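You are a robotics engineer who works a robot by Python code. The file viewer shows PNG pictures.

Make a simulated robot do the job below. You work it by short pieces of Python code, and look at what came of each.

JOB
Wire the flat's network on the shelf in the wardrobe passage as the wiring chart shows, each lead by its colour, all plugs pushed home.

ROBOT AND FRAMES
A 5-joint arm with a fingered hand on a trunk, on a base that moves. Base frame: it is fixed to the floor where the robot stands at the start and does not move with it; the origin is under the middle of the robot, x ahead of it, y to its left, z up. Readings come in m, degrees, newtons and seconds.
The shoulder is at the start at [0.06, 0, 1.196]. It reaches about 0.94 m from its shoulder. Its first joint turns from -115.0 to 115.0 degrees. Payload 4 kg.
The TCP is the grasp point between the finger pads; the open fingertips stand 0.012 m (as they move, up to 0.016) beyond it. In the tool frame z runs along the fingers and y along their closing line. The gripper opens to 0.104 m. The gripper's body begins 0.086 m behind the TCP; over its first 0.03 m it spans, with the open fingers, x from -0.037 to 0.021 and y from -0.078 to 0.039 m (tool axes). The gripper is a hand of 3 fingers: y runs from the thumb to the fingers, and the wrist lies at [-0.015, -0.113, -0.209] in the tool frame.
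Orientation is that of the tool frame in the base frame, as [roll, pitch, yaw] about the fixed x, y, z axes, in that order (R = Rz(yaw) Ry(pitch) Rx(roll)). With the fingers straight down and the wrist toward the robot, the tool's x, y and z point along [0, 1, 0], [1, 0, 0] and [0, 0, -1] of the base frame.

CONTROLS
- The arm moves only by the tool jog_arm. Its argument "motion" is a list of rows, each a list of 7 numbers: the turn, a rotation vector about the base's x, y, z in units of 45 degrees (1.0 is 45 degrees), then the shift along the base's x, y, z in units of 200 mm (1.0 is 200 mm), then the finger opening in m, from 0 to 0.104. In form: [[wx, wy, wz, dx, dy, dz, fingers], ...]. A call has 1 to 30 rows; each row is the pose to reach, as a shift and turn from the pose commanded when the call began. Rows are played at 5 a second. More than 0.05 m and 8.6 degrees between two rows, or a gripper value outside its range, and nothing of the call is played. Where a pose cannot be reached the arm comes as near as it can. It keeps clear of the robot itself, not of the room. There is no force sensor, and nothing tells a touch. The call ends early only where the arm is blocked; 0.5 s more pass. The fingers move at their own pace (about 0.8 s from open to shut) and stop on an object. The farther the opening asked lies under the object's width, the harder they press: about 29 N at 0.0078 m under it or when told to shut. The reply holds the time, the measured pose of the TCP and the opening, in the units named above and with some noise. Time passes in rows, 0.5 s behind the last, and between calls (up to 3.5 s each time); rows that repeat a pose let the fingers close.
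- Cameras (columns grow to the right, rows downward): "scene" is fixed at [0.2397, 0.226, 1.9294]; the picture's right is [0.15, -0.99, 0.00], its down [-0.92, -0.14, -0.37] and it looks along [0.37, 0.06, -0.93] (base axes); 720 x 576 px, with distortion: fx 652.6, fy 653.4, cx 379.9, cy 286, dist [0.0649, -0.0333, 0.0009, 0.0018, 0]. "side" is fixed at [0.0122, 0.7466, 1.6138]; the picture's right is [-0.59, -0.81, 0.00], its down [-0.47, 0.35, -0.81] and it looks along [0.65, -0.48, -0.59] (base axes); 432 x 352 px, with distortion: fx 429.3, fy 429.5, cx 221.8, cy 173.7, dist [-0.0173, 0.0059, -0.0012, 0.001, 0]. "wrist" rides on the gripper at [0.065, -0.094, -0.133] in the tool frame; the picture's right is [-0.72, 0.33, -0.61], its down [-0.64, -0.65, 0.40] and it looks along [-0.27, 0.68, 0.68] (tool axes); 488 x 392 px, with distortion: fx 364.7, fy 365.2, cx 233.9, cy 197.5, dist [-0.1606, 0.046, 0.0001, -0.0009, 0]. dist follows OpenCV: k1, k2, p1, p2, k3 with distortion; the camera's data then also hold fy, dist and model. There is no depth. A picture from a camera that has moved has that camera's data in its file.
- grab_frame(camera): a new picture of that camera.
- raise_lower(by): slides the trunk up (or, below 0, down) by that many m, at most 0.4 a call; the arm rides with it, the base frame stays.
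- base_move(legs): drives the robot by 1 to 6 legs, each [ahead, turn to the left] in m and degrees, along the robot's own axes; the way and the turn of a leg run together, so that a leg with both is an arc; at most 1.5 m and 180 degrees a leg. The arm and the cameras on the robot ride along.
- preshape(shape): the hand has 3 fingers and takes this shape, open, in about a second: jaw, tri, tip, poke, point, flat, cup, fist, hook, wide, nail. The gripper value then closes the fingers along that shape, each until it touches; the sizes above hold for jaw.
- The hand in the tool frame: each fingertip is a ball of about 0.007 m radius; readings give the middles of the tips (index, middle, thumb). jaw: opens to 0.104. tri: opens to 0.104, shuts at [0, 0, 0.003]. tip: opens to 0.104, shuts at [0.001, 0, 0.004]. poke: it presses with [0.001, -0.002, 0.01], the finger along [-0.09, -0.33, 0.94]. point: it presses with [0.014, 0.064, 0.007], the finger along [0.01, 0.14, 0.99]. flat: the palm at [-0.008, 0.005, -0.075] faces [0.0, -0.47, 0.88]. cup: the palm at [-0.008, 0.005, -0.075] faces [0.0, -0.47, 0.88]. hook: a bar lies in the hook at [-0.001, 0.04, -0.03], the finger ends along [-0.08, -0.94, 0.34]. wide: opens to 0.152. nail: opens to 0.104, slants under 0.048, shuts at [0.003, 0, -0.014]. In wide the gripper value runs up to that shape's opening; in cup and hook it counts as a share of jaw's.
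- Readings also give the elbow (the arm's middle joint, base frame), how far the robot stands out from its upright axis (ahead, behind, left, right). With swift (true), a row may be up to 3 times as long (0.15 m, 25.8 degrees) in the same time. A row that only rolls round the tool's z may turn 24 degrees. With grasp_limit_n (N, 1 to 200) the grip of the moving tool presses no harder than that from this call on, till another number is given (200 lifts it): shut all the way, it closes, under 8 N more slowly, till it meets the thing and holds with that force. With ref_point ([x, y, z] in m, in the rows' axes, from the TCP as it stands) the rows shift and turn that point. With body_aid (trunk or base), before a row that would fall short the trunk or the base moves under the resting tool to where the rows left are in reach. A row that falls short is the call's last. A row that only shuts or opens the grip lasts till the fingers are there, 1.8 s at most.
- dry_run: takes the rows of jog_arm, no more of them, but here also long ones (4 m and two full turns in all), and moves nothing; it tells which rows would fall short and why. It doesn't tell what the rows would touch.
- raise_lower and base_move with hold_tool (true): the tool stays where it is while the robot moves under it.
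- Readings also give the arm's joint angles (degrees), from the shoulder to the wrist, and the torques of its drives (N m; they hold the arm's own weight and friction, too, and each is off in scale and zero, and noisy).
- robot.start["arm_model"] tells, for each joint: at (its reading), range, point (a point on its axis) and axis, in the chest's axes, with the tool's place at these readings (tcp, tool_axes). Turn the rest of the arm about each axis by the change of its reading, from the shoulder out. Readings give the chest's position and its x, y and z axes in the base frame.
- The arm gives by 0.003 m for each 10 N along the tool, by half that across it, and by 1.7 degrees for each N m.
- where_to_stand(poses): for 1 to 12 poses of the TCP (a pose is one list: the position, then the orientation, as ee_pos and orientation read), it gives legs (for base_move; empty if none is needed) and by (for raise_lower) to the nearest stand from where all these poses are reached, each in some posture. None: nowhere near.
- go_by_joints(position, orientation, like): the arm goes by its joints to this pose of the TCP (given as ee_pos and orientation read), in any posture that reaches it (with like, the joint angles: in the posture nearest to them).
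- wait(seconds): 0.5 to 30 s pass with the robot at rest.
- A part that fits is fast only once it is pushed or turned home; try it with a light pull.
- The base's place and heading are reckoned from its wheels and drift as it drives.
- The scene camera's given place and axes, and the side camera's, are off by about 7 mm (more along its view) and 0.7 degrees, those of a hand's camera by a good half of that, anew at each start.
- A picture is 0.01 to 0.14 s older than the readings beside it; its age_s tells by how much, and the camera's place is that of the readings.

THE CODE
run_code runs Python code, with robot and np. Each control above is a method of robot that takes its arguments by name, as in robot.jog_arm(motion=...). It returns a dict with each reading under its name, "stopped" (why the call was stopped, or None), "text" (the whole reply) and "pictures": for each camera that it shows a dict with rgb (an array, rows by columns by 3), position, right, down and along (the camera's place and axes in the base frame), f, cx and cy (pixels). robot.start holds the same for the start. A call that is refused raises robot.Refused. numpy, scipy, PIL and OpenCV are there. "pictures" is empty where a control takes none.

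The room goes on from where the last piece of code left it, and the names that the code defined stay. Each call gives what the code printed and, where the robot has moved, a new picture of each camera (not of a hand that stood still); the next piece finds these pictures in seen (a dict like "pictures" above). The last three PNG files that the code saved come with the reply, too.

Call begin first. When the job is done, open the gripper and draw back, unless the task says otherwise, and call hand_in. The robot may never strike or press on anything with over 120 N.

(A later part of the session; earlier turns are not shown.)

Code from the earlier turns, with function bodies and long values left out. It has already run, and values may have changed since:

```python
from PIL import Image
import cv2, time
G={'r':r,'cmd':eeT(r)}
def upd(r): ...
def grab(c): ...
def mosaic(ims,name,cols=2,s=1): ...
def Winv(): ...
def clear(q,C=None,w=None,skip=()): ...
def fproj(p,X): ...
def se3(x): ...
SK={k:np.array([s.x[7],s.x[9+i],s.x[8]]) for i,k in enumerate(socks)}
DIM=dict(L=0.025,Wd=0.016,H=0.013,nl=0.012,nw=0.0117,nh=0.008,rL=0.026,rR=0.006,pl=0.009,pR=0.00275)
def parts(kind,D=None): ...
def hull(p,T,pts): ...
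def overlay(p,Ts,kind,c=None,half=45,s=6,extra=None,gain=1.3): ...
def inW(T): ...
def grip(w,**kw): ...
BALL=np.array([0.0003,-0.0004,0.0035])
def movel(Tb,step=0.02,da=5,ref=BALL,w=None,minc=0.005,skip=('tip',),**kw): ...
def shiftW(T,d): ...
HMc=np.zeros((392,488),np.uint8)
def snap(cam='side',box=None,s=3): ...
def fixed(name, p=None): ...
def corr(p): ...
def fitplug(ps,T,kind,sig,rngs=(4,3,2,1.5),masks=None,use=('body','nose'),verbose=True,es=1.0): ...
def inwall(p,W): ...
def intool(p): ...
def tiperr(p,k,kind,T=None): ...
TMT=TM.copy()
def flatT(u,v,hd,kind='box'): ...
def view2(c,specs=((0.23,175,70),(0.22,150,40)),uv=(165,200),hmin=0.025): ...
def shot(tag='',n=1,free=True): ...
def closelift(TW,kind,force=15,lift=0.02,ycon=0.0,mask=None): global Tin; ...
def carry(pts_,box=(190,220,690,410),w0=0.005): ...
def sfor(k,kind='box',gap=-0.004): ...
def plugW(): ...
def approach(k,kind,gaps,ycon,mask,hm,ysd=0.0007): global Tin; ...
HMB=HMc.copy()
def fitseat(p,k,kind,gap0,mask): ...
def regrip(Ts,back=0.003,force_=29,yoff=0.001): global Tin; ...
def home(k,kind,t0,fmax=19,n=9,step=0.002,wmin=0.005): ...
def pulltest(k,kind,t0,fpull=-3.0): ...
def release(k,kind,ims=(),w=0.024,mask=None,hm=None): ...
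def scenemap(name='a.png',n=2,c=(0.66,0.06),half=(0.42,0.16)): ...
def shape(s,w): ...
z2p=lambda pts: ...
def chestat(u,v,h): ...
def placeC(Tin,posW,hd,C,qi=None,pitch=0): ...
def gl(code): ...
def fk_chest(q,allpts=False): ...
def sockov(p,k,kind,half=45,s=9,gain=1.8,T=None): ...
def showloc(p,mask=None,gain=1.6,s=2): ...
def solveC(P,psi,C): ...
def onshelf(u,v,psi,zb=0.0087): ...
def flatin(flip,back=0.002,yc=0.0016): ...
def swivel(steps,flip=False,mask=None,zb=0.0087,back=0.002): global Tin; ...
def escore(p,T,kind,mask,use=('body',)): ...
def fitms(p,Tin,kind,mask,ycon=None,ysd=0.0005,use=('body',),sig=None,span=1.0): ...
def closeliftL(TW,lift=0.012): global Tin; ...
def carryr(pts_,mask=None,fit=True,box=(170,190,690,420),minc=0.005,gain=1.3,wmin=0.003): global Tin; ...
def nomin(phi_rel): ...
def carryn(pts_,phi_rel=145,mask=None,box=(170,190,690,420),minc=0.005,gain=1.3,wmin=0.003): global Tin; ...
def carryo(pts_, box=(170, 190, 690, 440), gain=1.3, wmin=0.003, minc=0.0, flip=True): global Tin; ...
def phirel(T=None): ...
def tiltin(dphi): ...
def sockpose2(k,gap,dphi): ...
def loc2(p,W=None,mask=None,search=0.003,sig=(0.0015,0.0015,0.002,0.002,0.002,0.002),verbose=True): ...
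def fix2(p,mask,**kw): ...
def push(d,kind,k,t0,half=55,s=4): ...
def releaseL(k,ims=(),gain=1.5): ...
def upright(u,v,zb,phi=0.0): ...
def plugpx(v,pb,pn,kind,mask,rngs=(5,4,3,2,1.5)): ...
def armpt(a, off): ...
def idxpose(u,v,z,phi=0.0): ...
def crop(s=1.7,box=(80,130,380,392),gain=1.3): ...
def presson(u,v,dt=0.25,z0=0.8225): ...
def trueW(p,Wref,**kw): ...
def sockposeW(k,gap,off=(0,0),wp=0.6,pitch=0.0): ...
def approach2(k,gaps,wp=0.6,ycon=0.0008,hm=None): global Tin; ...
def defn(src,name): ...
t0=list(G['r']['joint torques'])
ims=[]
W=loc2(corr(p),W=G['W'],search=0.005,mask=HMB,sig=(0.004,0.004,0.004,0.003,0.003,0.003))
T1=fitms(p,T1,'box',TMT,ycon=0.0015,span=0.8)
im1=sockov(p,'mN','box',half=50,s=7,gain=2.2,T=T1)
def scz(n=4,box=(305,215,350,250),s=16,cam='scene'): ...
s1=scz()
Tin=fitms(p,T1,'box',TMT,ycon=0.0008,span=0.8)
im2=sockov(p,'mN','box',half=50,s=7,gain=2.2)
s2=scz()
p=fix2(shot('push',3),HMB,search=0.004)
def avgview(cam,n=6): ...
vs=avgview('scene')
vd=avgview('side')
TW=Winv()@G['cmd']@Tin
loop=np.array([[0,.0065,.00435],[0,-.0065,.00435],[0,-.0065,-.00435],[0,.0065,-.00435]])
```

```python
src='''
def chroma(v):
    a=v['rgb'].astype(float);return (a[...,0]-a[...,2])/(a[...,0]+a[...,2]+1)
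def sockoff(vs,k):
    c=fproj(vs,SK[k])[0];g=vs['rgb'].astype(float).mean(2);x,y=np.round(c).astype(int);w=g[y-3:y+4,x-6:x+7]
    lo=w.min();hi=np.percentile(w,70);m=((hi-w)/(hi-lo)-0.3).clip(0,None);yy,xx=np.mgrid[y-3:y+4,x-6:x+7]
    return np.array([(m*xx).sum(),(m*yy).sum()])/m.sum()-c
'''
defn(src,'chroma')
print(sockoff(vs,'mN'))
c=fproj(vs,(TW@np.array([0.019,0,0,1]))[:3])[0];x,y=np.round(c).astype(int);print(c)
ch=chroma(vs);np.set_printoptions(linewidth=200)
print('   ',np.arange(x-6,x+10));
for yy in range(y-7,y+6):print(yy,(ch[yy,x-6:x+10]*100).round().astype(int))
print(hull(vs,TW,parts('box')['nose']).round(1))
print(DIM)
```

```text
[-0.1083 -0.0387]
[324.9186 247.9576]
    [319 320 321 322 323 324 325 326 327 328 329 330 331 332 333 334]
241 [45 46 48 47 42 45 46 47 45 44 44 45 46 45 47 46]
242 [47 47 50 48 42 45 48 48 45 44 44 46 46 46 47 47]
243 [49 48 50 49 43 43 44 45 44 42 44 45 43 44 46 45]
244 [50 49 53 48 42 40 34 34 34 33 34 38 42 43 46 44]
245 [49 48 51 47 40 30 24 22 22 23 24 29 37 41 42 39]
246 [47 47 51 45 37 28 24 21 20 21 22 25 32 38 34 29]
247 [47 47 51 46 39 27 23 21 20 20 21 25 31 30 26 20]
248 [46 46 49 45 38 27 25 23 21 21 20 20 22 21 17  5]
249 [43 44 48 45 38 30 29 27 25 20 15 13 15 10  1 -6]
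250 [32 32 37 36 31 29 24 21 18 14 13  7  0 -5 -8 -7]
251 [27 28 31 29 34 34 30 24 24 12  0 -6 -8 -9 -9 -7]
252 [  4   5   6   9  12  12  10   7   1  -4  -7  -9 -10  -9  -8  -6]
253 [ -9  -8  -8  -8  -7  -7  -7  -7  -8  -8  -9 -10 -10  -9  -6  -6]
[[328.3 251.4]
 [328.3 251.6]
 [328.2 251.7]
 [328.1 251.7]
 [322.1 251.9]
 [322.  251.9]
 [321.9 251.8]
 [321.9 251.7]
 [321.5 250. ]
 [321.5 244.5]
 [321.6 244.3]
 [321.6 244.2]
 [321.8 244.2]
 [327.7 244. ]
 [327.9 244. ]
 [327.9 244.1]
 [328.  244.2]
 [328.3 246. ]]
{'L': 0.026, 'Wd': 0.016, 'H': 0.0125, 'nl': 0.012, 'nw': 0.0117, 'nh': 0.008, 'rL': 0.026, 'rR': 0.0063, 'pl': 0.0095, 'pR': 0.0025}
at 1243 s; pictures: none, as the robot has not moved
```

```python
src='''
def noseobs(vs,TW):
    c=fproj(vs,(TW@np.array([0.0205,0,0.002,1]))[:3])[0];x,y=np.round(c).astype(int);ch=chroma(vs)
    row=ch[y-1:y+1,x-9:x+10].mean(0);i=np.argmin(cv2.blur(row[None,4:-4],(5,1))[0])+4;lo=row[i-1:i+2].mean()
    def cross(a,i,d):
        hi=np.max(a[i+4*d:i+7*d:d]) if 0<=i+7*d<len(a) else np.max(a[i::d]);h=(lo+hi)/2;j=i
        while a[j+d]<h:j+=d
        return j+d*(h-a[j])/(a[j+d]-a[j])
    L=cross(row,i,-1)+x-9;R=cross(row,i,1)+x-9;xc=int(round((L+R)/2));col=ch[y-10:y+1,xc-1:xc+2].mean(1);T=cross(col,9,-1)+y-10
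    print('nose px L %.2f R %.2f top %.2f'%(L,R,T));return L,R,T
def fitjoint(p,Tin0,vs,obs,ycon=-0.001,ysd=0.001,sig=(0.02,0.15,0.15,0.003,0.003,0.003),mask=None,sx=0.12,sy=0.25):
    v=intool(p);x=np.zeros(6);sig=np.array(sig);M=np.linalg.inv(p['W'])@p['cmd'];nose=parts('box')['nose']
    def npx(T):
        h=hull(vs,M@T,nose);return (h[:,0].min()+h[:,0].max())/2,fproj(vs,(M@T@np.array([0.025,0,0.0037,1]))[:3])[0][1]
    for rng in(4,3,2,1.5):
        E=edgesearch(v,samples(v,Tin0@se3(x),'box',use=('body',),step=1.0),rng,TMT if mask is None else mask)
        def f(x):
            T=Tin0@se3(x);t=T[:3,0]@(BALL-T[:3,3]);yc=(T[:3,3]+t*T[:3,0])[1];a,b=npx(T)
            return np.r_[rob(edgeres(v,T,'box',E)/(0.3*rng))/2,x/sig,(yc-ycon)/ysd,(a-obs[0])/sx,(b-obs[1])/sy]
        s=least_squares(f,x,x_scale=sig);x=s.x
    T=Tin0@se3(x);r_=edgeres(v,T,'box',E);cov=np.linalg.inv(s.jac.T@s.jac);Jt=np.array([[0,0,0,1,0,0],[0,0,.025,0,1,0],[0,-.025,0,0,0,1]])
    print('joint n',len(r_),'med %.2f'%np.median(abs(r_)),'res',s.fun[-3:].round(1),'centre',(T[:3,3]*1e3).round(1),'axis',T[:3,0].round(3),'phi_rel %.1f'%np.degrees(np.arctan2(T[2,0],T[0,0])),'tip sd',(np.sqrt(np.diag(Jt@cov@Jt.T))*1e3).round(2))
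    return T
'''
defn(src,'joint')
print(noseobs(vs,TW))
T2=fitjoint(p,Tin,vs,(327.25,244.4));tiperr(p,'mN','box',T2)
mosaic([overlay(intool(p),[Tin,T2],'box',half=40,s=9,gain=2.2),overlay(vs,[TW,np.linalg.inv(p['W'])@p['cmd']@T2],'box',half=20,s=18,gain=1.3)],'a.png',2)
```

```text
nose px L 323.23 R 330.30 top 244.04
(np.float64(323.2275768144801), np.float64(330.3048160245779), np.float64(244.03580547107202))
joint n 48 med 0.32 res [-0.8 -0.5  0. ] centre [-0.6 -2.   6.3] axis [-0.818 -0.098  0.567] phi_rel 145.3 tip sd [0.3  1.53 0.72]
tip-socket mm (u,v,z) [-31.51  -3.42  -0.19] rpy [-0.9  0.3 -5.4]
at 1243 s; pictures: a.png
```

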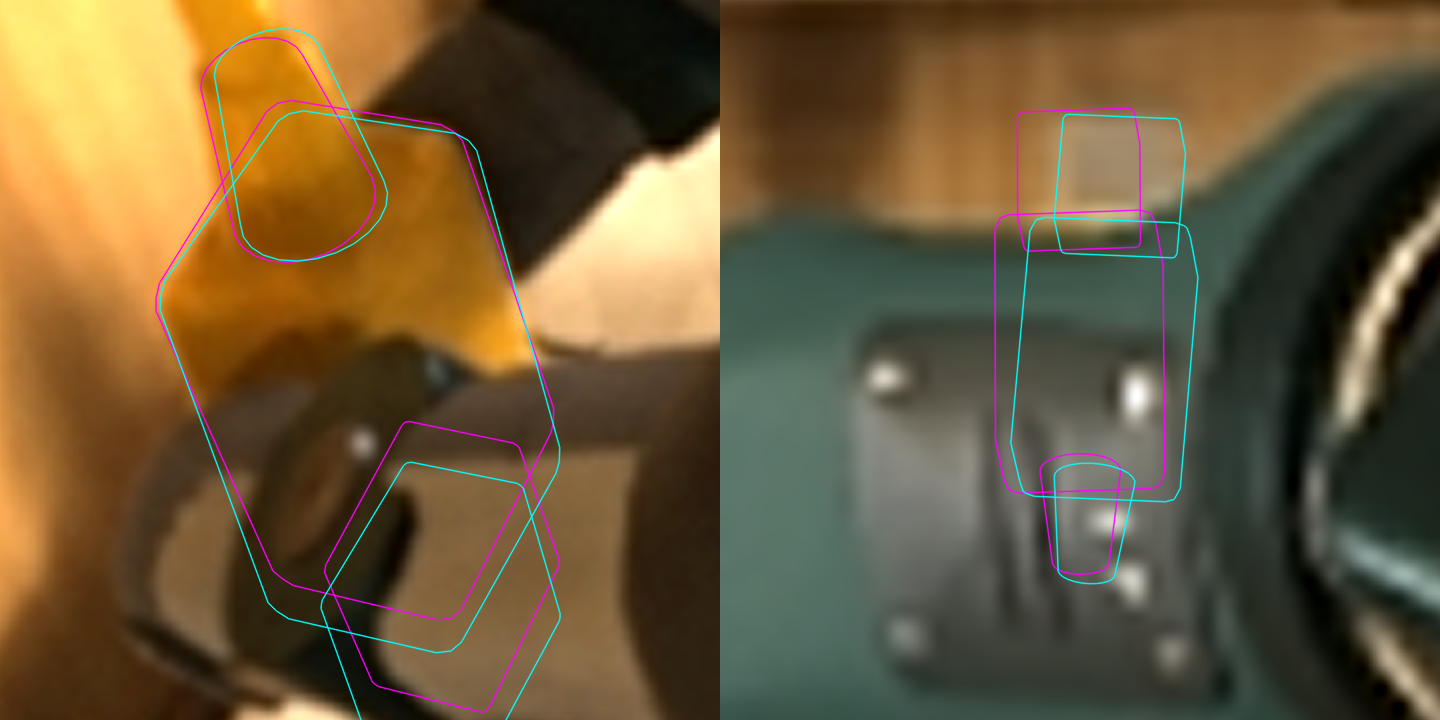

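```python
s0=cv2.resize(vs['rgb'][215:250,305:350].astype(float),None,fx=16,fy=16,interpolation=cv2.INTER_CUBIC)
for nm,s in(('free',s0),('contact',s1),('back8',s2)):
    g=cv2.resize(s.astype(np.float32),(45,35),interpolation=cv2.INTER_AREA).mean(2)
    print(nm);print(g[11:19,14:29].round().astype(int))
print(fproj(vs,SK['mN']+loop)-[305,215])
```

```text
free
[[135 134 135 135 135 135 133 133 133 132 131 129 129 132 134]
 [115 115 117 119 120 119 118 118 118 117 114 112 111 117 133]
 [104 105 106 100 100  99  96  94  90  85  90 107 104 108 132]
 [104 106  88  30  19  21  20  20  20  21  59 108 105 106 131]
 [102 104  95  36  21  24  25  27  28  28  55 102 104 103 128]
 [101 101 100  75  71  75  77  79  82  82  86 101 102 101 123]
 [114 110 113 115 117 119 120 121 122 121 120 119 118 117 126]
 [125 124 125 127 128 125 123 122 123 124 124 126 128 127 126]]
contact
[[102 100  97  96  94  91  91  92  93  97  94  91  93 101 108]
 [ 87  86  84  84  82  76  74  74  74  77  74  72  75  90 109]
 [ 79  78  74  68  66  60  55  54  51  51  55  65  70  79  80]
 [ 81  77  61  20  17  24  25  27  28  28  40  66  68  62  55]
 [ 80  77  65  25  48  63  65  66  68  68  73  71  59  55  55]
 [ 82  78  74  56  72  72  73  74  75  69  67  59  55  56  57]
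 [ 86  82  82  83  87  71  67  65  63  59  57  56  56  57  49]
 [ 54  54  56  57  59  55  56  56  57  58  58  58  57  55  32]]
back8
[[105 104 102 101 102 101 100  99 102 100  98  98  99 103 107]
 [ 88  87  87  91  92  85  83  82  83  82  79  79  81  88 103]
 [ 80  82  79  75  76  69  64  61  58  55  56  70  74  79 101]
 [ 86  85  68  24  17  15  13  11   9  11  35  66  72  78 103]
 [ 83  84  75  29  18  27  24  21  16  16  34  61  71  76  97]
 [ 85  82  77  57  56  77  67  64  63  59  59  67  68  69  88]
 [100  94  90  91  92  93  80  80  80  78  79  87  83  78  75]
 [111 108 103 103 102  91  80  81  81  80  85  96  85  67  60]]
[[16.5486 13.6464]
 [23.7263 13.3816]
 [24.0479 15.5211]
 [16.9193 15.7848]]
at 1243 s; pictures: none, as the robot has not moved
```

```python
Tin=T2.copy()
def band(k,n=4,show=True):
    v=avgview('scene',n);g=v['rgb'].astype(float).mean(2);c=fproj(v,SK[k])[0];x,y=np.round(c).astype(int)
    if show:print('centre',(c-[x-7,y-2]).round(2));print(g[y-2:y+7,x-7:x+8].round().astype(int))
    TW=Winv()@G['cmd']@Tin
    return v,overlay(v,[TW],'box',c=c+[0,3],half=14,s=18,gain=1.7),overlay(v,[],'box',c=c+[0,3],half=14,s=18,gain=1.7)
ims=[]
for gap in(0.012,0.004):
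    movel(sockposeW('mN',gap,off=(0,0.0008),wp=0.8),step=0.006,da=3,minc=-0.005);p=fix2(shot('push',2),HMB,search=0.004);tiperr(p,'mN','box');print(G['r']['width'],G['r']['fingertips'][::2],G['r']['joint angles'])
    v,a,b=band('mN');ims+=[a,b,cv2.resize(sockov(p,'mN','box',half=42,s=6,gain=2.2),(504,504))]
mosaic(ims,'a.png',3)
```

```text
loc2 n 6 med px 0.04 rot [ 0.02  0.01 -0.02] shift mm [ 0.7 -0.6 -0.2]
tip-socket mm (u,v,z) [-12.75   0.65   0.94] rpy [-1.7 -3.4 -2.6]
0.0074 [[0.0012, 0.0107, 0.003], [0.0015, -0.0149, 0.0044]] [41.1, 72.6, 0.0, 44.0, 0.0, 17.9, -57.4]
centre [7.31 1.59]
[[102  89  94  93  89  91  89  87  85  81  79  77  92  89  90]
 [110  89  95  80  17  12  12  12  13  14  13  50  94  90  89]
 [114  86  92  91  29  18  22  22  23  24  22  47  92  91  88]
 [113  84  85  90  65  64  67  67  71  73  73  72  86  86  86]
 [114 102  95  97 102 107 104 105 106 106 110 107 106 105 103]
 [114 112 108 109 113 117 109 111 114 111 118 114 113 114 113]
 [114 115 116 113 110 110 103  92  73  93 118 113 111 113 111]
 [103 102  94  82  72  74  83  91  91  84 115 116 114 114 112]
 [109 114 108 122 121 121 120 120 121  88 110 124 118 119 118]]
loc2 n 5 med px 0.02 rot [ 0.01  0.   -0.01] shift mm [ 0.6  0.1 -0.1]
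tip-socket mm (u,v,z) [-4.63 -0.09  0.85] rpy [-1.9 -3.6 -2.9]
0.0075 [[0.0012, 0.0107, 0.003], [0.0015, -0.0149, 0.0044]] [41.6, 74.1, 0.0, 41.2, 0.0, 18.9, -58.0]
centre [7.31 1.59]
[[ 90  76  73  68  69  71  66  63  63  61  61  68  83  82  82]
 [100  78  75  57  11   7   8   6   6  10   8  39  85  83  81]
 [102  75  77  69  24  21  21  24  26  34  21  38  81  81  80]
 [102  73  72  80  70  71  72  74  76  81  63  56  65  66  71]
 [106  92  85 102  95  95  97  98  98  95  71  73  75  76  82]
 [110 105  98 110  94  93  94  94  94  93  71  79  82  85  91]
 [114 105 102 110  95  93  92  92  96  94  72  81  87  89  95]
 [102  98  79  95  94  91  90  90  93  93  68  83  92  91  97]
 [106 108  74  85  90  88  94  97  99 102  86  86  97 100  93]]
at 1246 s; pictures: scene, wrist, side, a.png
```

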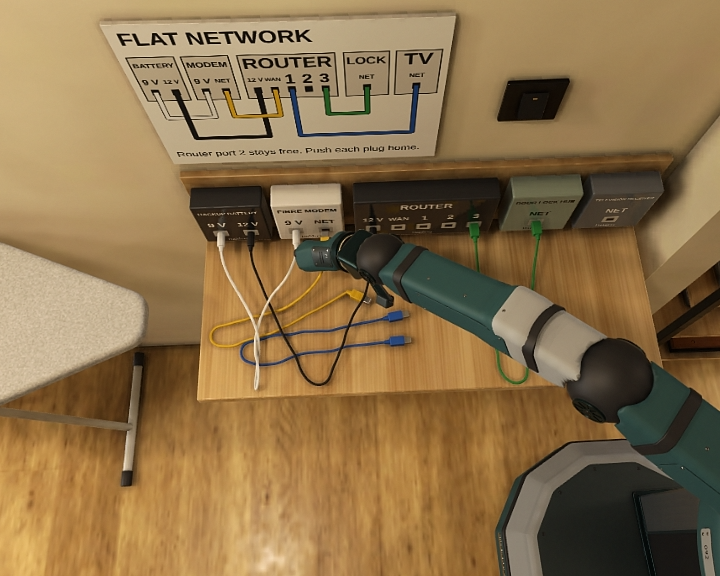

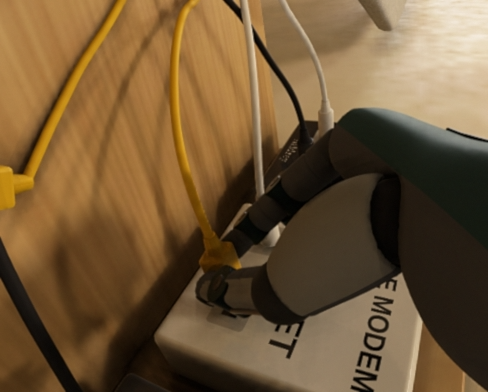

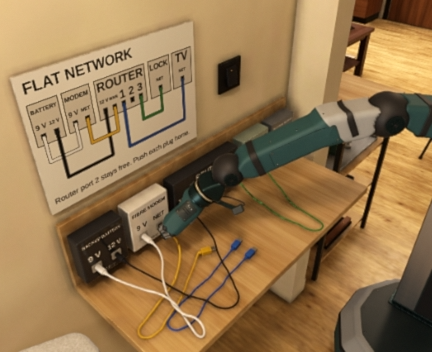

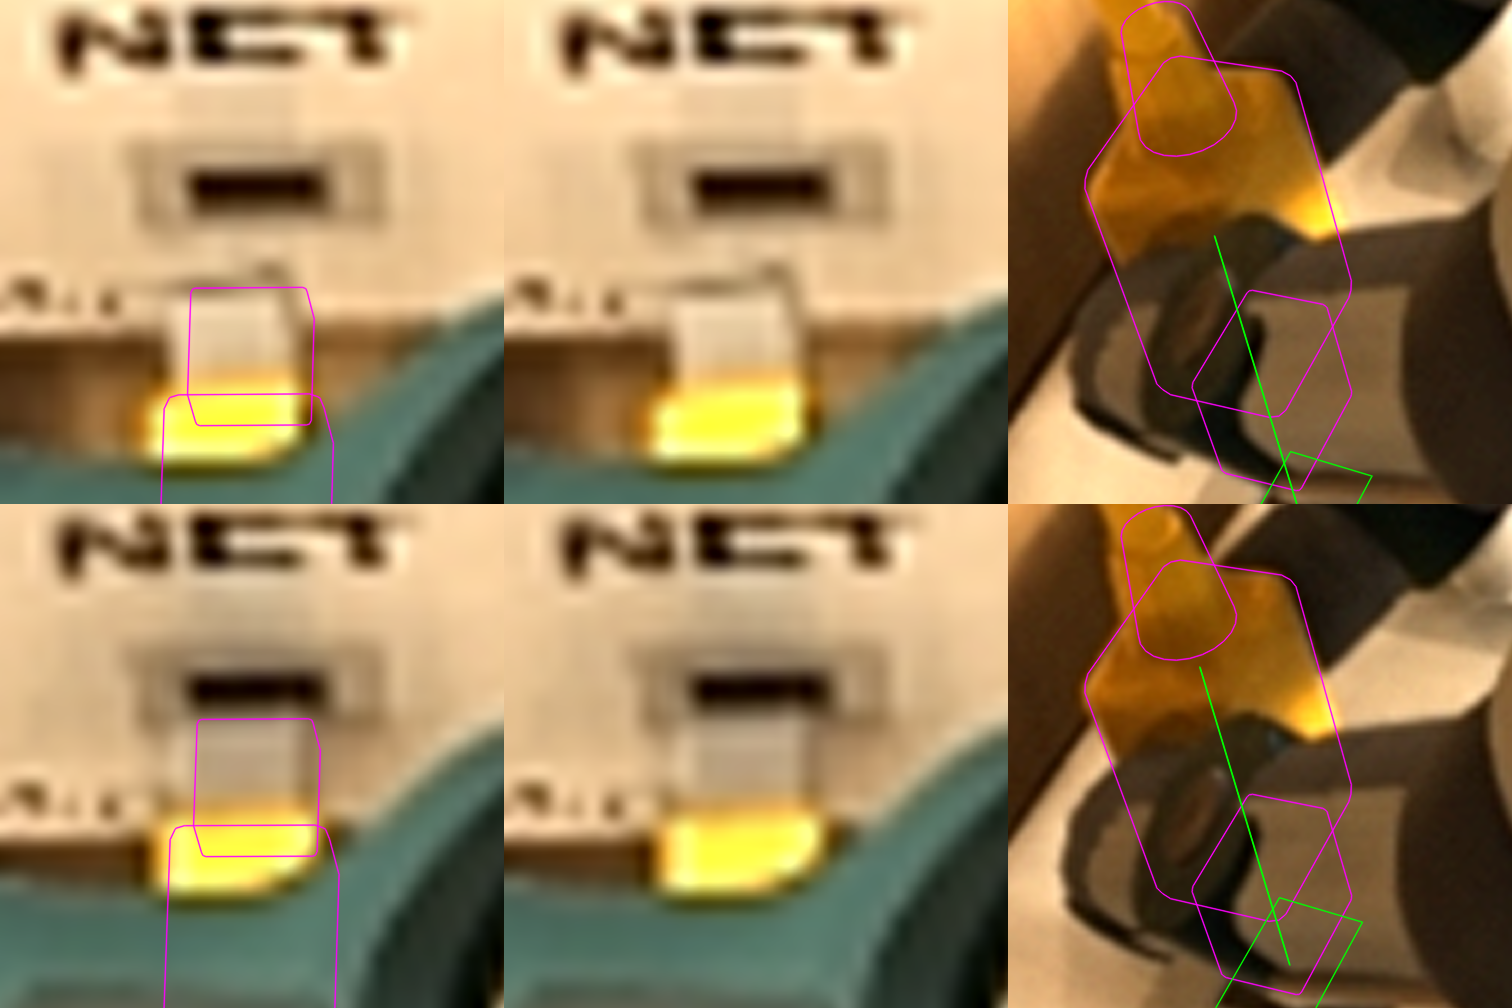

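```python
movel(shiftW(G['cmd'],(0.001,-0.001,0)),step=0.003,minc=-0.02);upd(robot.wait(seconds=0.5));t0=list(G['r']['joint torques']);ims=[]
for i in range(5):
    p,im=push((0.0015,0,0.0),'box','mN',t0);v,a,b=band('mN',3,False);ims.append(b)
    if G['F'][0]>1.8 or G['r']['width']<0.005:break
band('mN');mosaic(ims,'a.png',3)
```

```text
cmd tip [-2.1 -1.1  0.9] seen hand tip [-2.  -1.1  0.6] F [ 0.1  0.  -0. ] w 0.0075
cmd tip [-0.6 -1.2  0.9] seen hand tip [-0.3 -0.9  0.6] F [-0.1 -0.5  0.3] w 0.0075
cmd tip [ 0.9 -1.2  0.9] seen hand tip [ 0.7 -0.9  0.8] F [ 1.8 -0.2  0.3] w 0.0078
cmd tip [ 2.4 -1.2  0.9] seen hand tip [ 1.4 -1.7  1.2] F [ 4.6 -0.6  0.1] w 0.0063
centre [7.31 1.59]
[[ 87  76  77  75  69  61  58  54  53  56  59  59  78  77  78]
 [ 95  74  75  60  66  47  52  59  59  62  59  31  75  75  76]
 [104  75  73  63  91  64  66  67  66  68  65  39  66  68  74]
 [105  75  72  67  95  68  69  67  67  69  69  51  57  56  63]
 [107  91  86  82  97  63  63  63  62  62  69  63  68  71  77]
 [111 103  99  96  98  52  53  52  51  63  77  76  73  82  81]
 [116 106 101 102 108 101 109 120 126 129 136 119  85  77  62]
 [108 101  90 135 137 128 129 128 129 133 138  77  57  57  59]
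 [116 117  99 139 142 135 137 137 129 121  99  41  56  60  60]]
at 1252 s; pictures: scene, wrist, side, a.png
```

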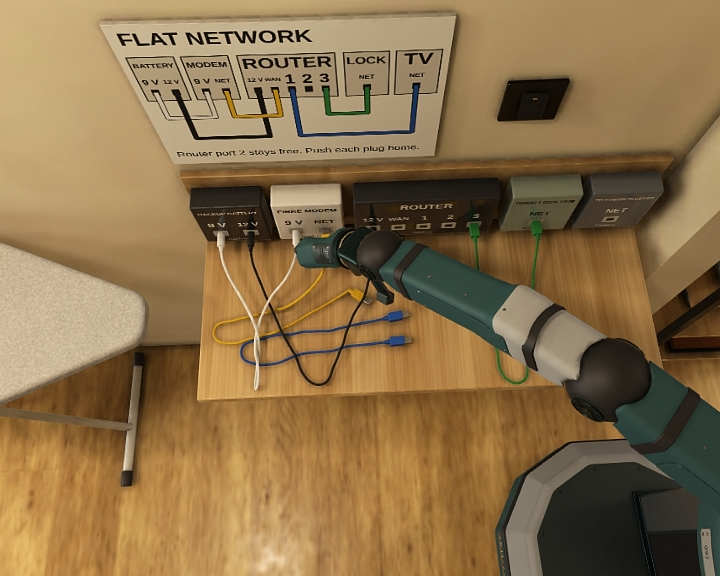

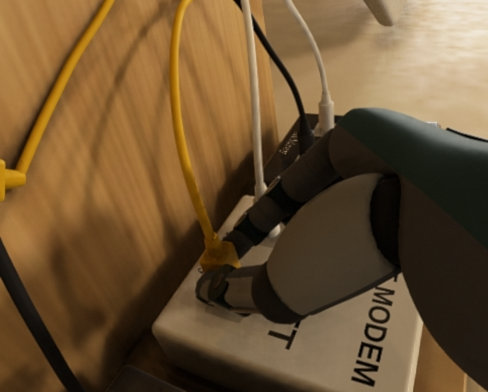

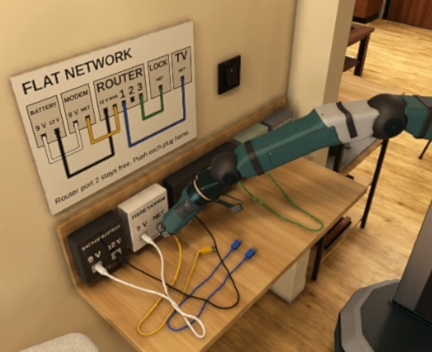

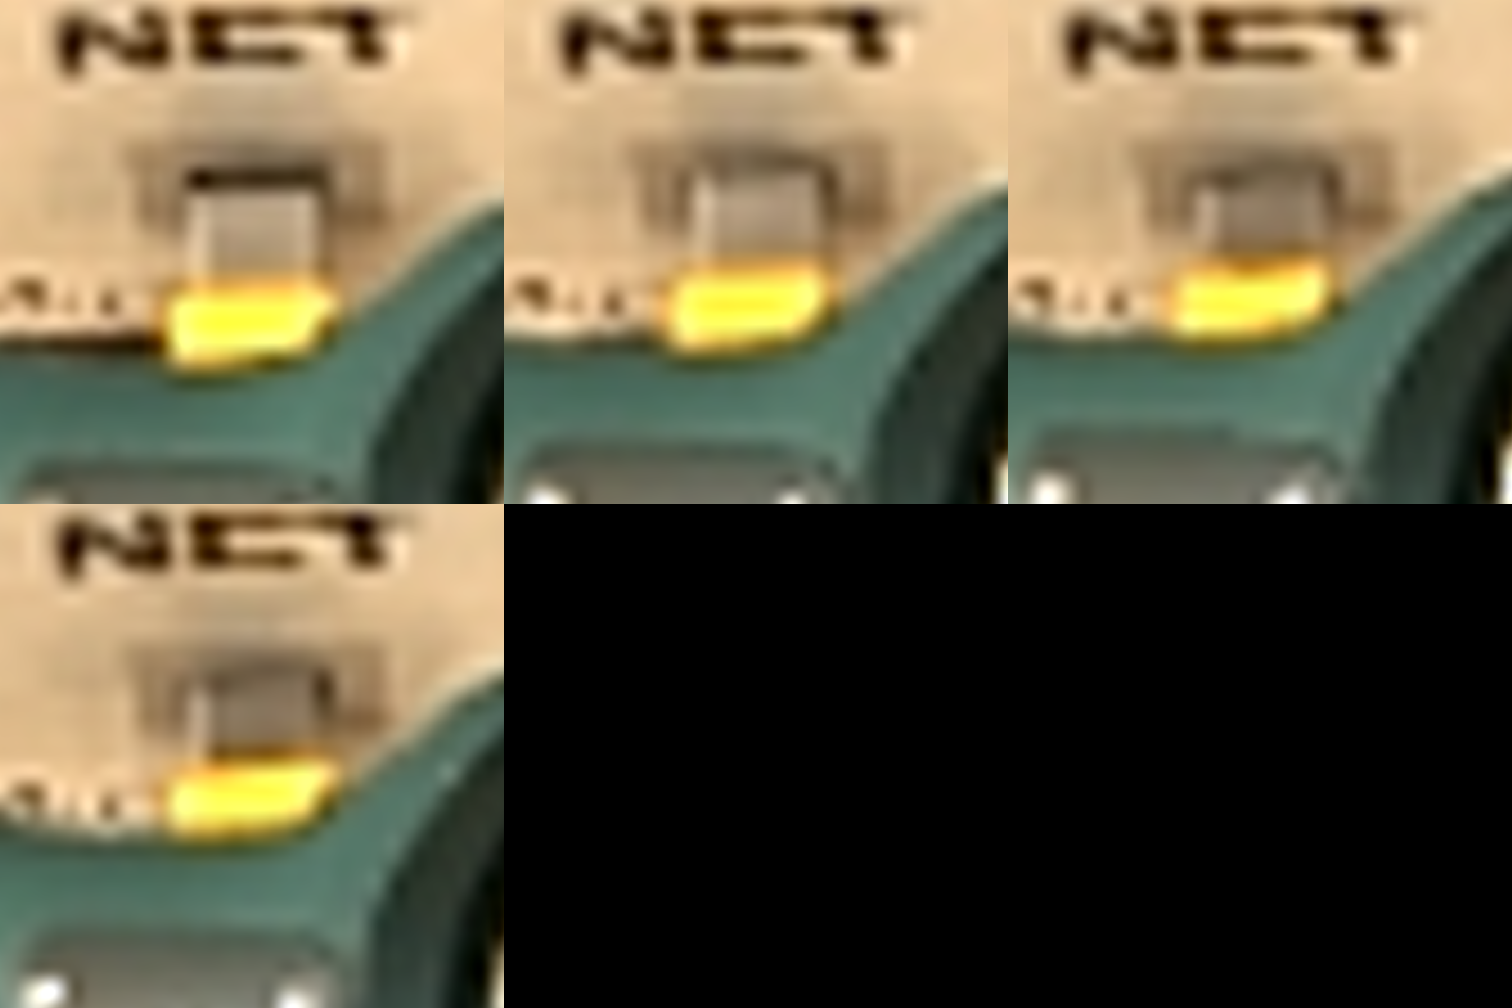

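```python
movel(shiftW(G['cmd'],(-0.0045,0,0)),step=0.003,minc=-0.02);movel(shiftW(G['cmd'],(0,-0.0007,-0.0003)),step=0.003,minc=-0.02);upd(robot.wait(seconds=0.5));t0=list(G['r']['joint torques']);ims=[];ims2=[]
v,a,b=band('mN',3,False);ims.append(b)
for i in range(5):
    p,im=push((0.0015,0,0.0),'box','mN',t0,half=42,s=6);v,a,b=band('mN',3,False);ims.append(b);ims2.append(im)
    if G['F'][0]>2.2 or G['r']['width']<0.005:break
band('mN');mosaic(ims,'a.png',3);mosaic(ims2,'b.png',3)
```

```text
cmd tip [-0.6 -1.9  0.6] seen hand tip [-0.2 -2.1  1. ] F [ 0.4  0.2 -0.2] w 0.0066
cmd tip [ 0.9 -1.9  0.6] seen hand tip [ 0.6 -1.8  0.8] F [ 0.8 -0.3  0.7] w 0.0066
cmd tip [ 2.4 -1.9  0.6] seen hand tip [ 2.1 -2.3  0.8] F [ 2.3  0.8 -0.4] w 0.0076
centre [7.31 1.59]
[[ 87  76  78  75  68  63  59  55  54  56  57  59  77  78  79]
 [ 96  78  74  59  54  44  51  62  65  71  51  30  74  74  75]
 [104  75  71  62 100  78  80  79  77  79  68  37  65  68  73]
 [104  76  71  64 105  83  82  82  80  82  74  49  57  57  63]
 [106  89  85  80 111  78  76  75  73  76  76  60  70  71  77]
 [107 100  98  94 109  73  70  69  70  71  65  61  77  84  82]
 [112 103  99  91 101  76  88  89  93 108 122  89  79  78  61]
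 [104  99  83 117 133 132 133 135 137 140 146  82  41  53  59]
 [110 108  93 135 139 134 135 130 123 111 100  57  56  60  60]]
at 1257 s; pictures: scene, wrist, side, a.png, b.png
```

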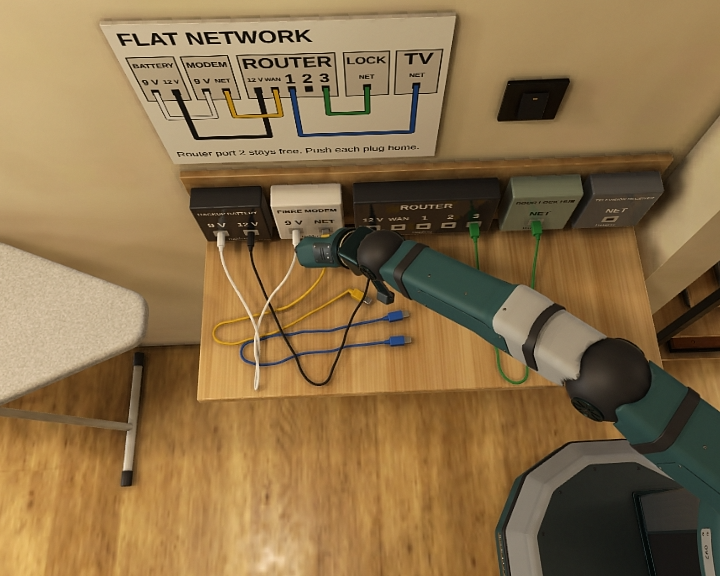

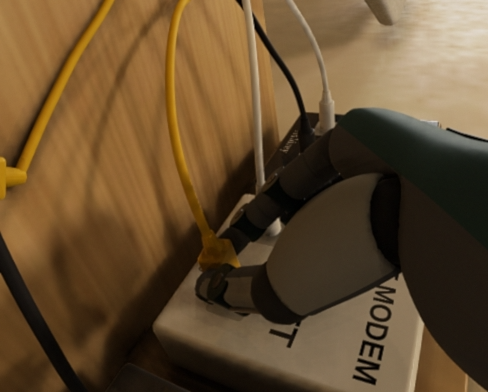

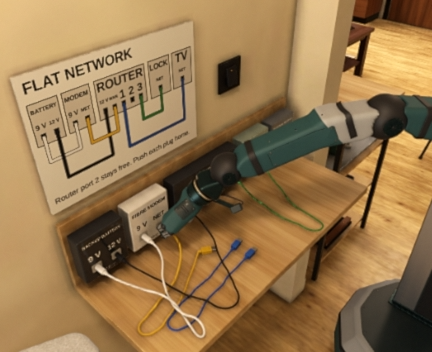

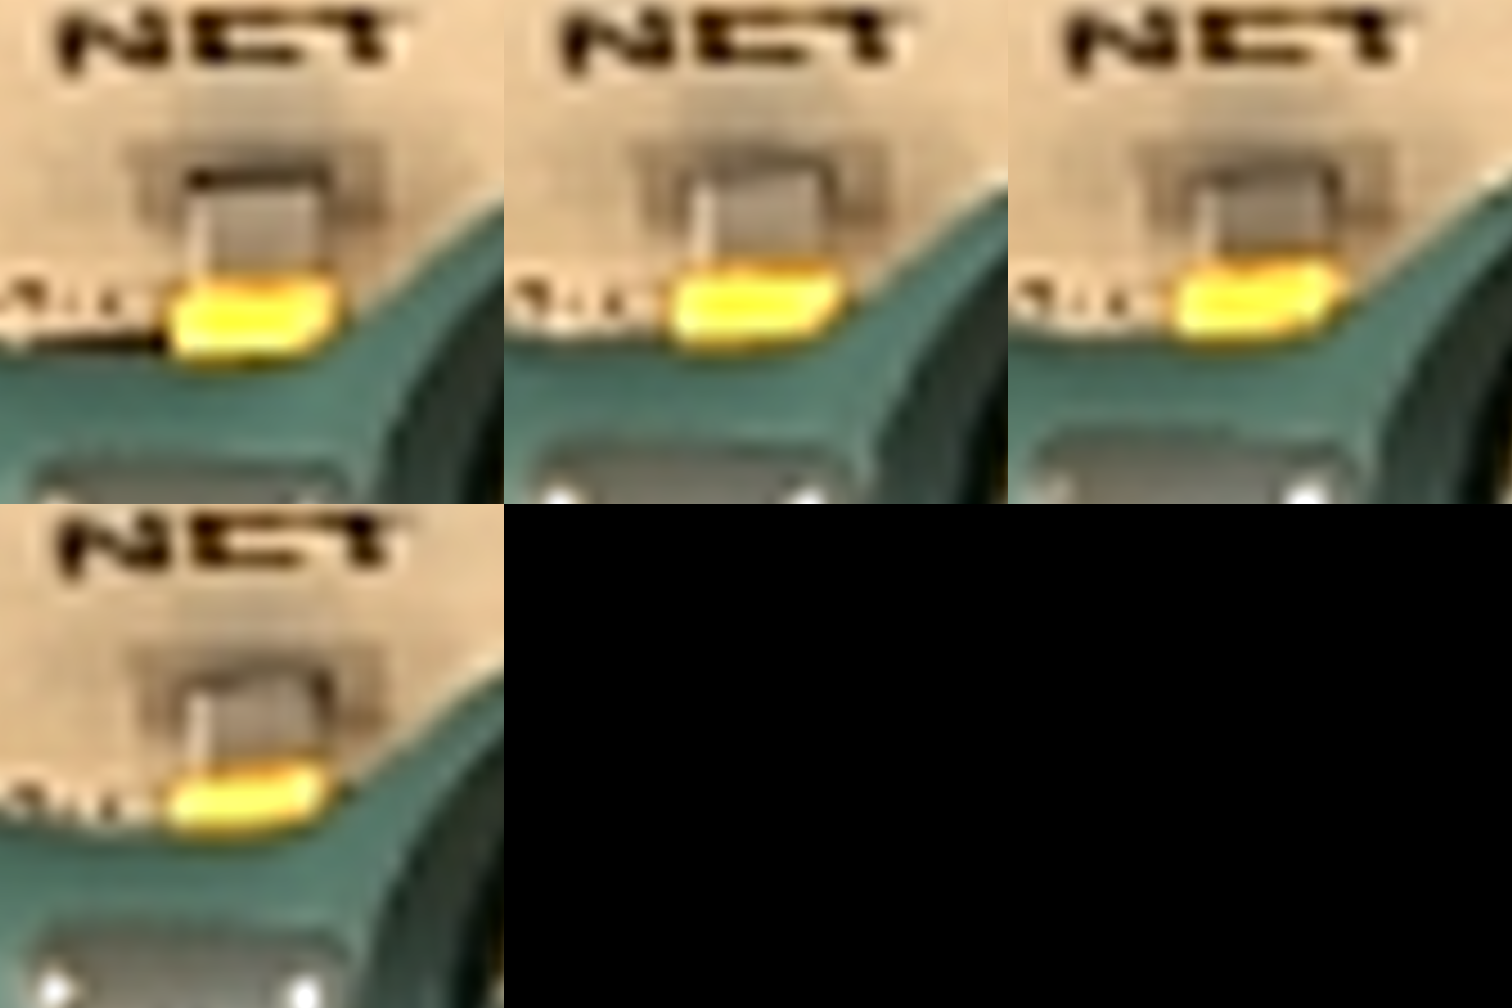

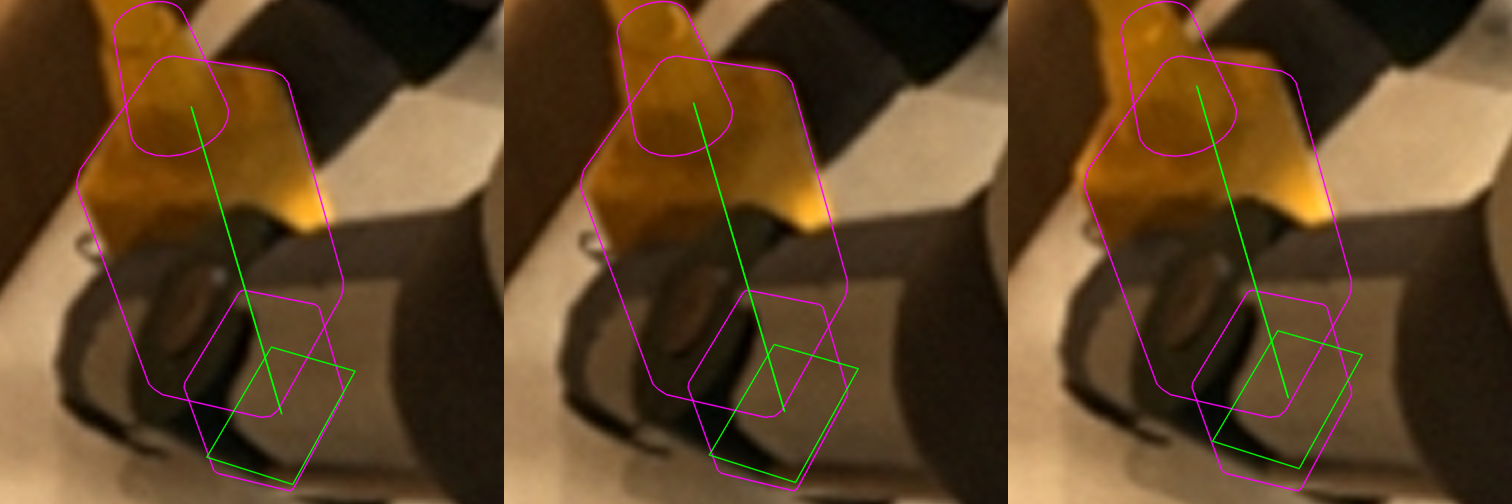

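```python
movel(shiftW(G['cmd'],(-0.012,0,0)),step=0.004,minc=-0.02)
movel(shiftW(G['cmd'],(-0.03,0.002,-0.004)),step=0.008,minc=-0.02)
p=fix2(shot('push',2),HMB,search=0.004)
T,phi=onshelf(0.736,0.250,180+2,0.03);print(phi);movel(T,step=0.008,da=3,minc=-0.02)
p=fix2(shot('push',2),HMB,search=0.004);tq=np.array(G['r']['joint torques'])
ims=[]
for zb,hd in((0.02,4),(0.014,6),(0.011,7)):
    T,phi=onshelf(0.736,0.250,180+hd,zb);movel(T,step=0.004,da=2,minc=-0.02);p=shot('push');print(zb,round(phi,1),(np.array(G['r']['joint torques'])-tq).round(2),G['r']['width'],clear(G['r']['joint angles'],skip=('tip',)))
    ims.append(overlay(intool(p),[flatin(True,0.004,-0.001)],'box',c=G['cv'],half=55,s=4,gain=2))
mosaic(ims,'a.png',3)
```

```text
loc2 n 10 med px 0.03 rot [0.06 0.01 0.02] shift mm [-0.9  0.8  0.2]
-39.544334605587146
loc2 n 8 med px 0.10 rot [-0.02  0.02 -0.01] shift mm [ 1.  -0.4 -0.5]
0.02 -42.9 [-0.16  0.31  0.15  0.25 -0.04 -0.02 -0.02] 0.0077 (0.0382, 'thumb-shelf')
0.014 -46.6 [-0.31  0.4  -0.17  0.12  0.   -0.03  0.  ] 0.0077 (0.0295, 'finger-shelf')
0.011 -48.6 [-0.01  0.39 -0.03  0.51 -0.01 -0.03 -0.03] 0.0077 (0.024, 'cam-shelf')
at 1266 s; pictures: scene, wrist, side, a.png
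```

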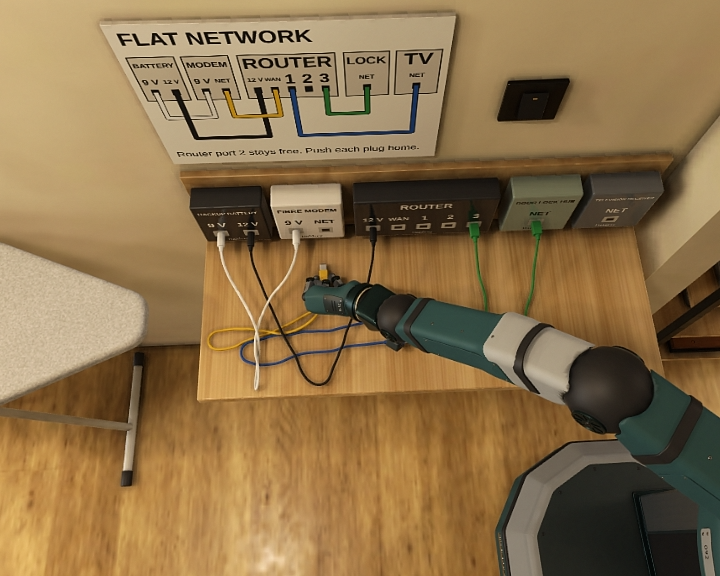

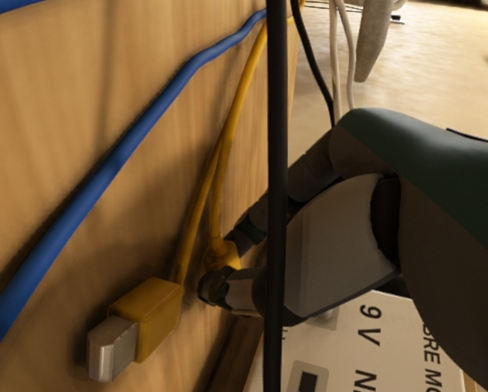

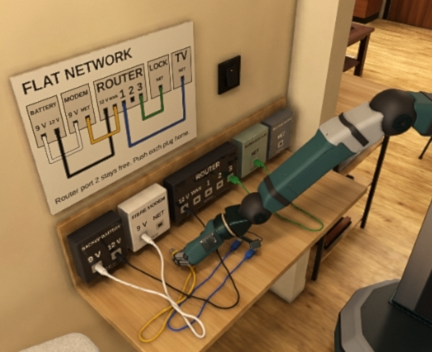

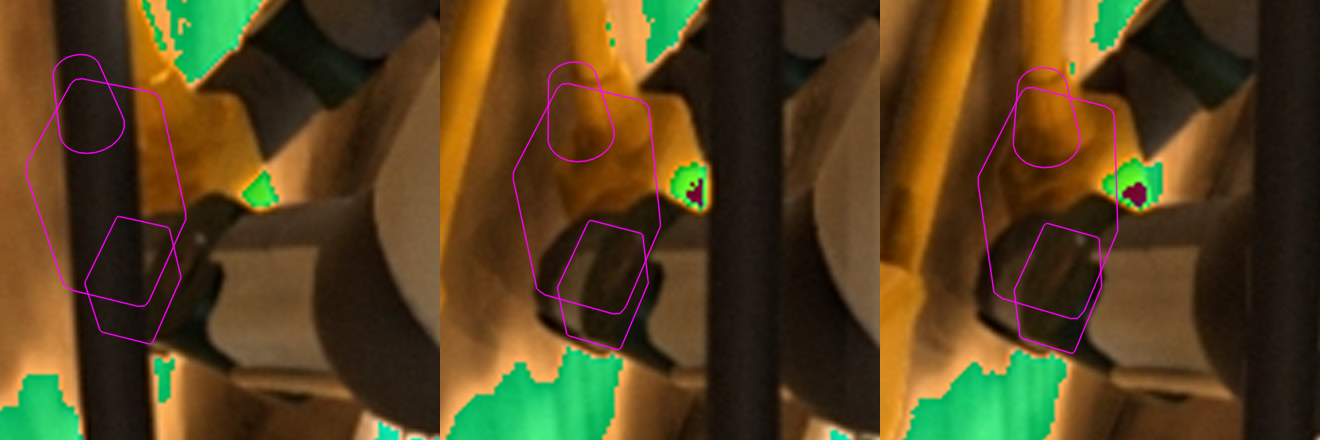

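```python
def dtq():return (np.array(G['r']['joint torques'])-tq).round(2)
T,phi=onshelf(0.736,0.250,180+6.5,0.0095);movel(T,step=0.004,da=2,minc=-0.02);print(phi,dtq())
grip(0.018);ims=[]
for zb in(0.0095,0.008,0.007,0.006):
    T,phi=onshelf(0.737,0.250,180+6.5,zb);movel(T,step=0.004,da=2,minc=-0.02);p=shot('push');M=trueW(p,G['W']);print(zb,dtq(),G['r']['width'],None if M is None else (M@np.r_[BALL,1])[:3].round(4))
    ims.append(overlay(intool(p),[flatin(True,0.003,-0.001)],'box',c=G['cv'],half=55,s=4,gain=2.0))
    if dtq()[1]>1.6:break
mosaic(ims,'a.png',4)
vs=avgview('scene',3);Image.fromarray(overlay(vs,[Winv()@G['cmd']@flatin(True,0.003,-0.001)],'box',half=25,s=14,gain=1.3)).save('b.png')
```

```text
-47.61231056408278 [-0.21  1.1  -0.21  1.41  0.04  0.31  0.01]
0.0095 [-0.11  0.41 -0.29  0.61 -0.04 -0.06 -0.03] 0.0189 [0.737  0.2494 0.809 ]
0.008 [ 0.2   1.36 -0.25  0.64  0.04  0.15  0.01] 0.0189 [0.737  0.2491 0.8084]
0.007 [ 0.36  2.03  0.1   1.33 -0.01  0.19  0.05] 0.0189 [0.7373 0.2493 0.8079]
at 1271 s; pictures: scene, wrist, side, a.png, b.png
```

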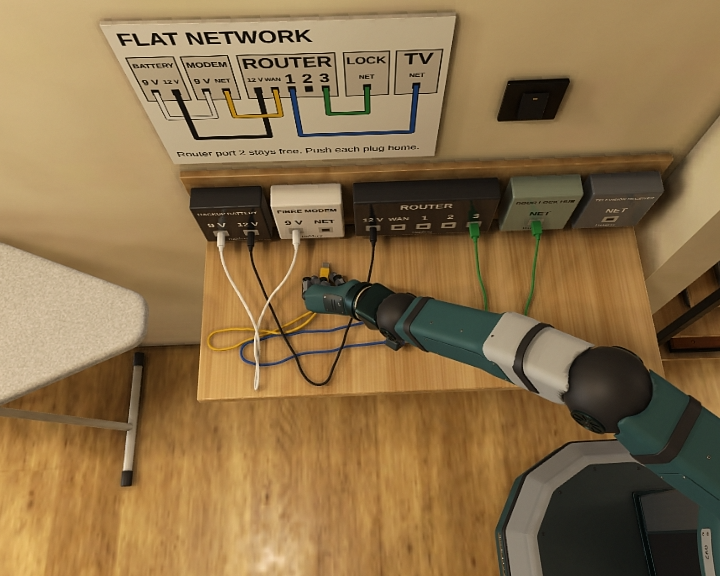

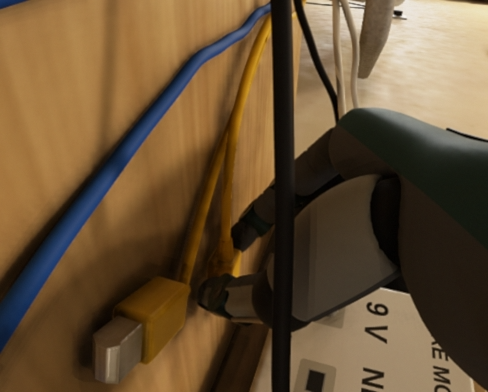

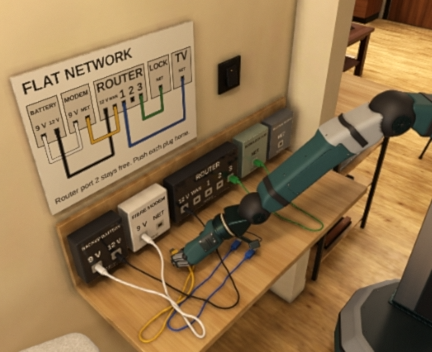

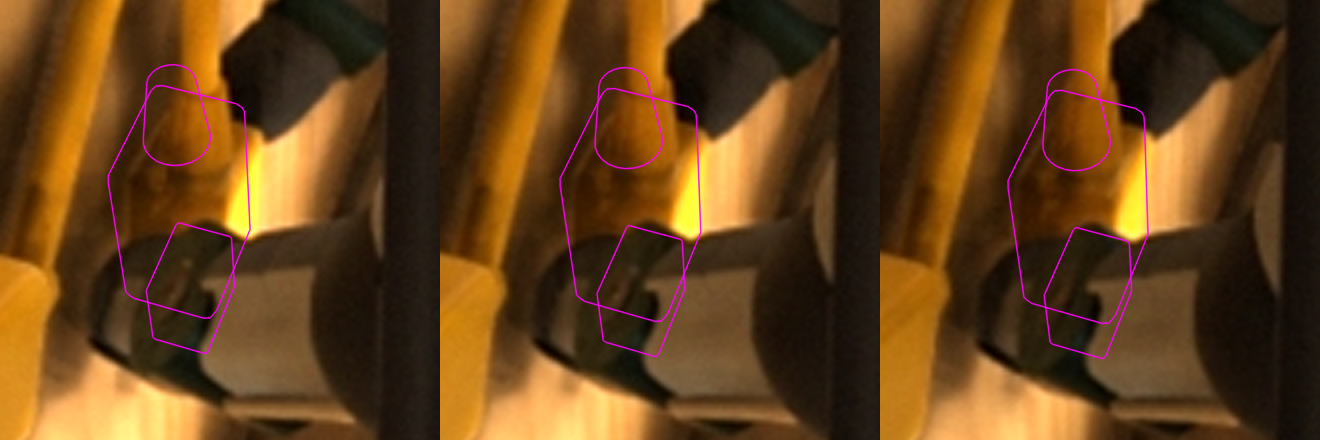

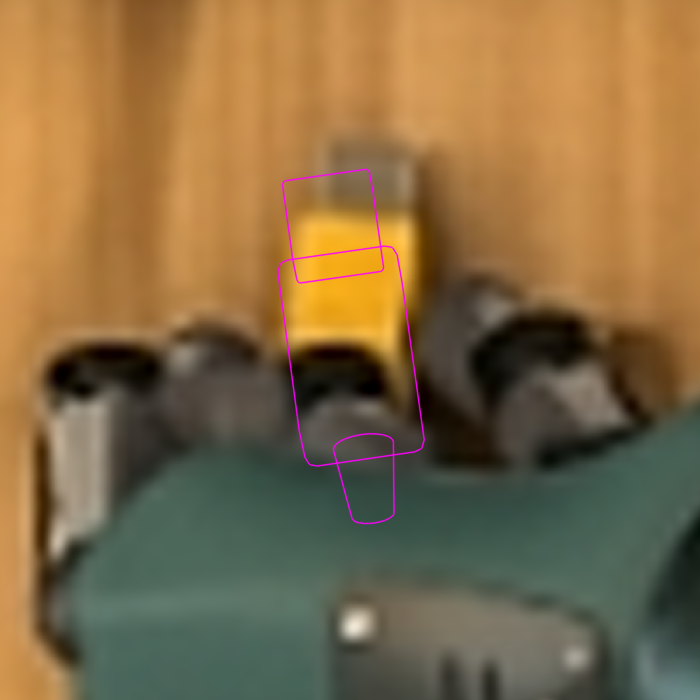

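```python
T,phi=onshelf(0.737,0.250,180+6.5,0.0095);movel(T,step=0.004,da=2,minc=-0.02)
p=fix2(shot('push',2),HMc,search=0.004);vs=avgview('scene',4)
m=np.zeros(vs['rgb'].shape[:2],np.uint8);m[278:,:]=1
T0=flatT(0.7455,0.248,-6,'box');print(T0[:3,3])
TW=fitplug([vs],T0,'box',[1e-4,1e-4,0.1,0.003,0.003,1e-4],masks=[m],rngs=(2,1.5,1.2,1));print(inW(G['W']@TW))
v=inwall(p,G['W'])
TW2=fitplug([vs,v],TW,'box',[1e-4,1e-4,0.1,0.003,0.003,1e-4],masks=[m,HMc],rngs=(2,1.5,1.2,1));print(inW(G['W']@TW2))
mosaic([overlay(vs,[TW,TW2],'box',half=20,s=15,gain=1.3),overlay(v,[TW,TW2],'box',half=50,s=6,gain=2.2)],'a.png',2)
```

```text
loc2 n 6 med px 0.17 rot [-0.1   0.    0.01] shift mm [-0.   0.2  0.1]
[0.7455 0.248  0.8063]
fit n 27 med px 0.11 d deg [0.  0.  2.1] mm [-0.48  2.84 -0.  ]
uvz [0.7453 0.2509 0.8062] rpy [ 0.   0.  -3.9]
fit n 27 med px 0.11 d deg [0.  0.  0.1] mm [-0.01  0.05 -0.  ]
uvz [0.7453 0.2509 0.8062] rpy [ 0.   0.  -3.9]
at 1272 s; pictures: scene, wrist, side, a.png
```

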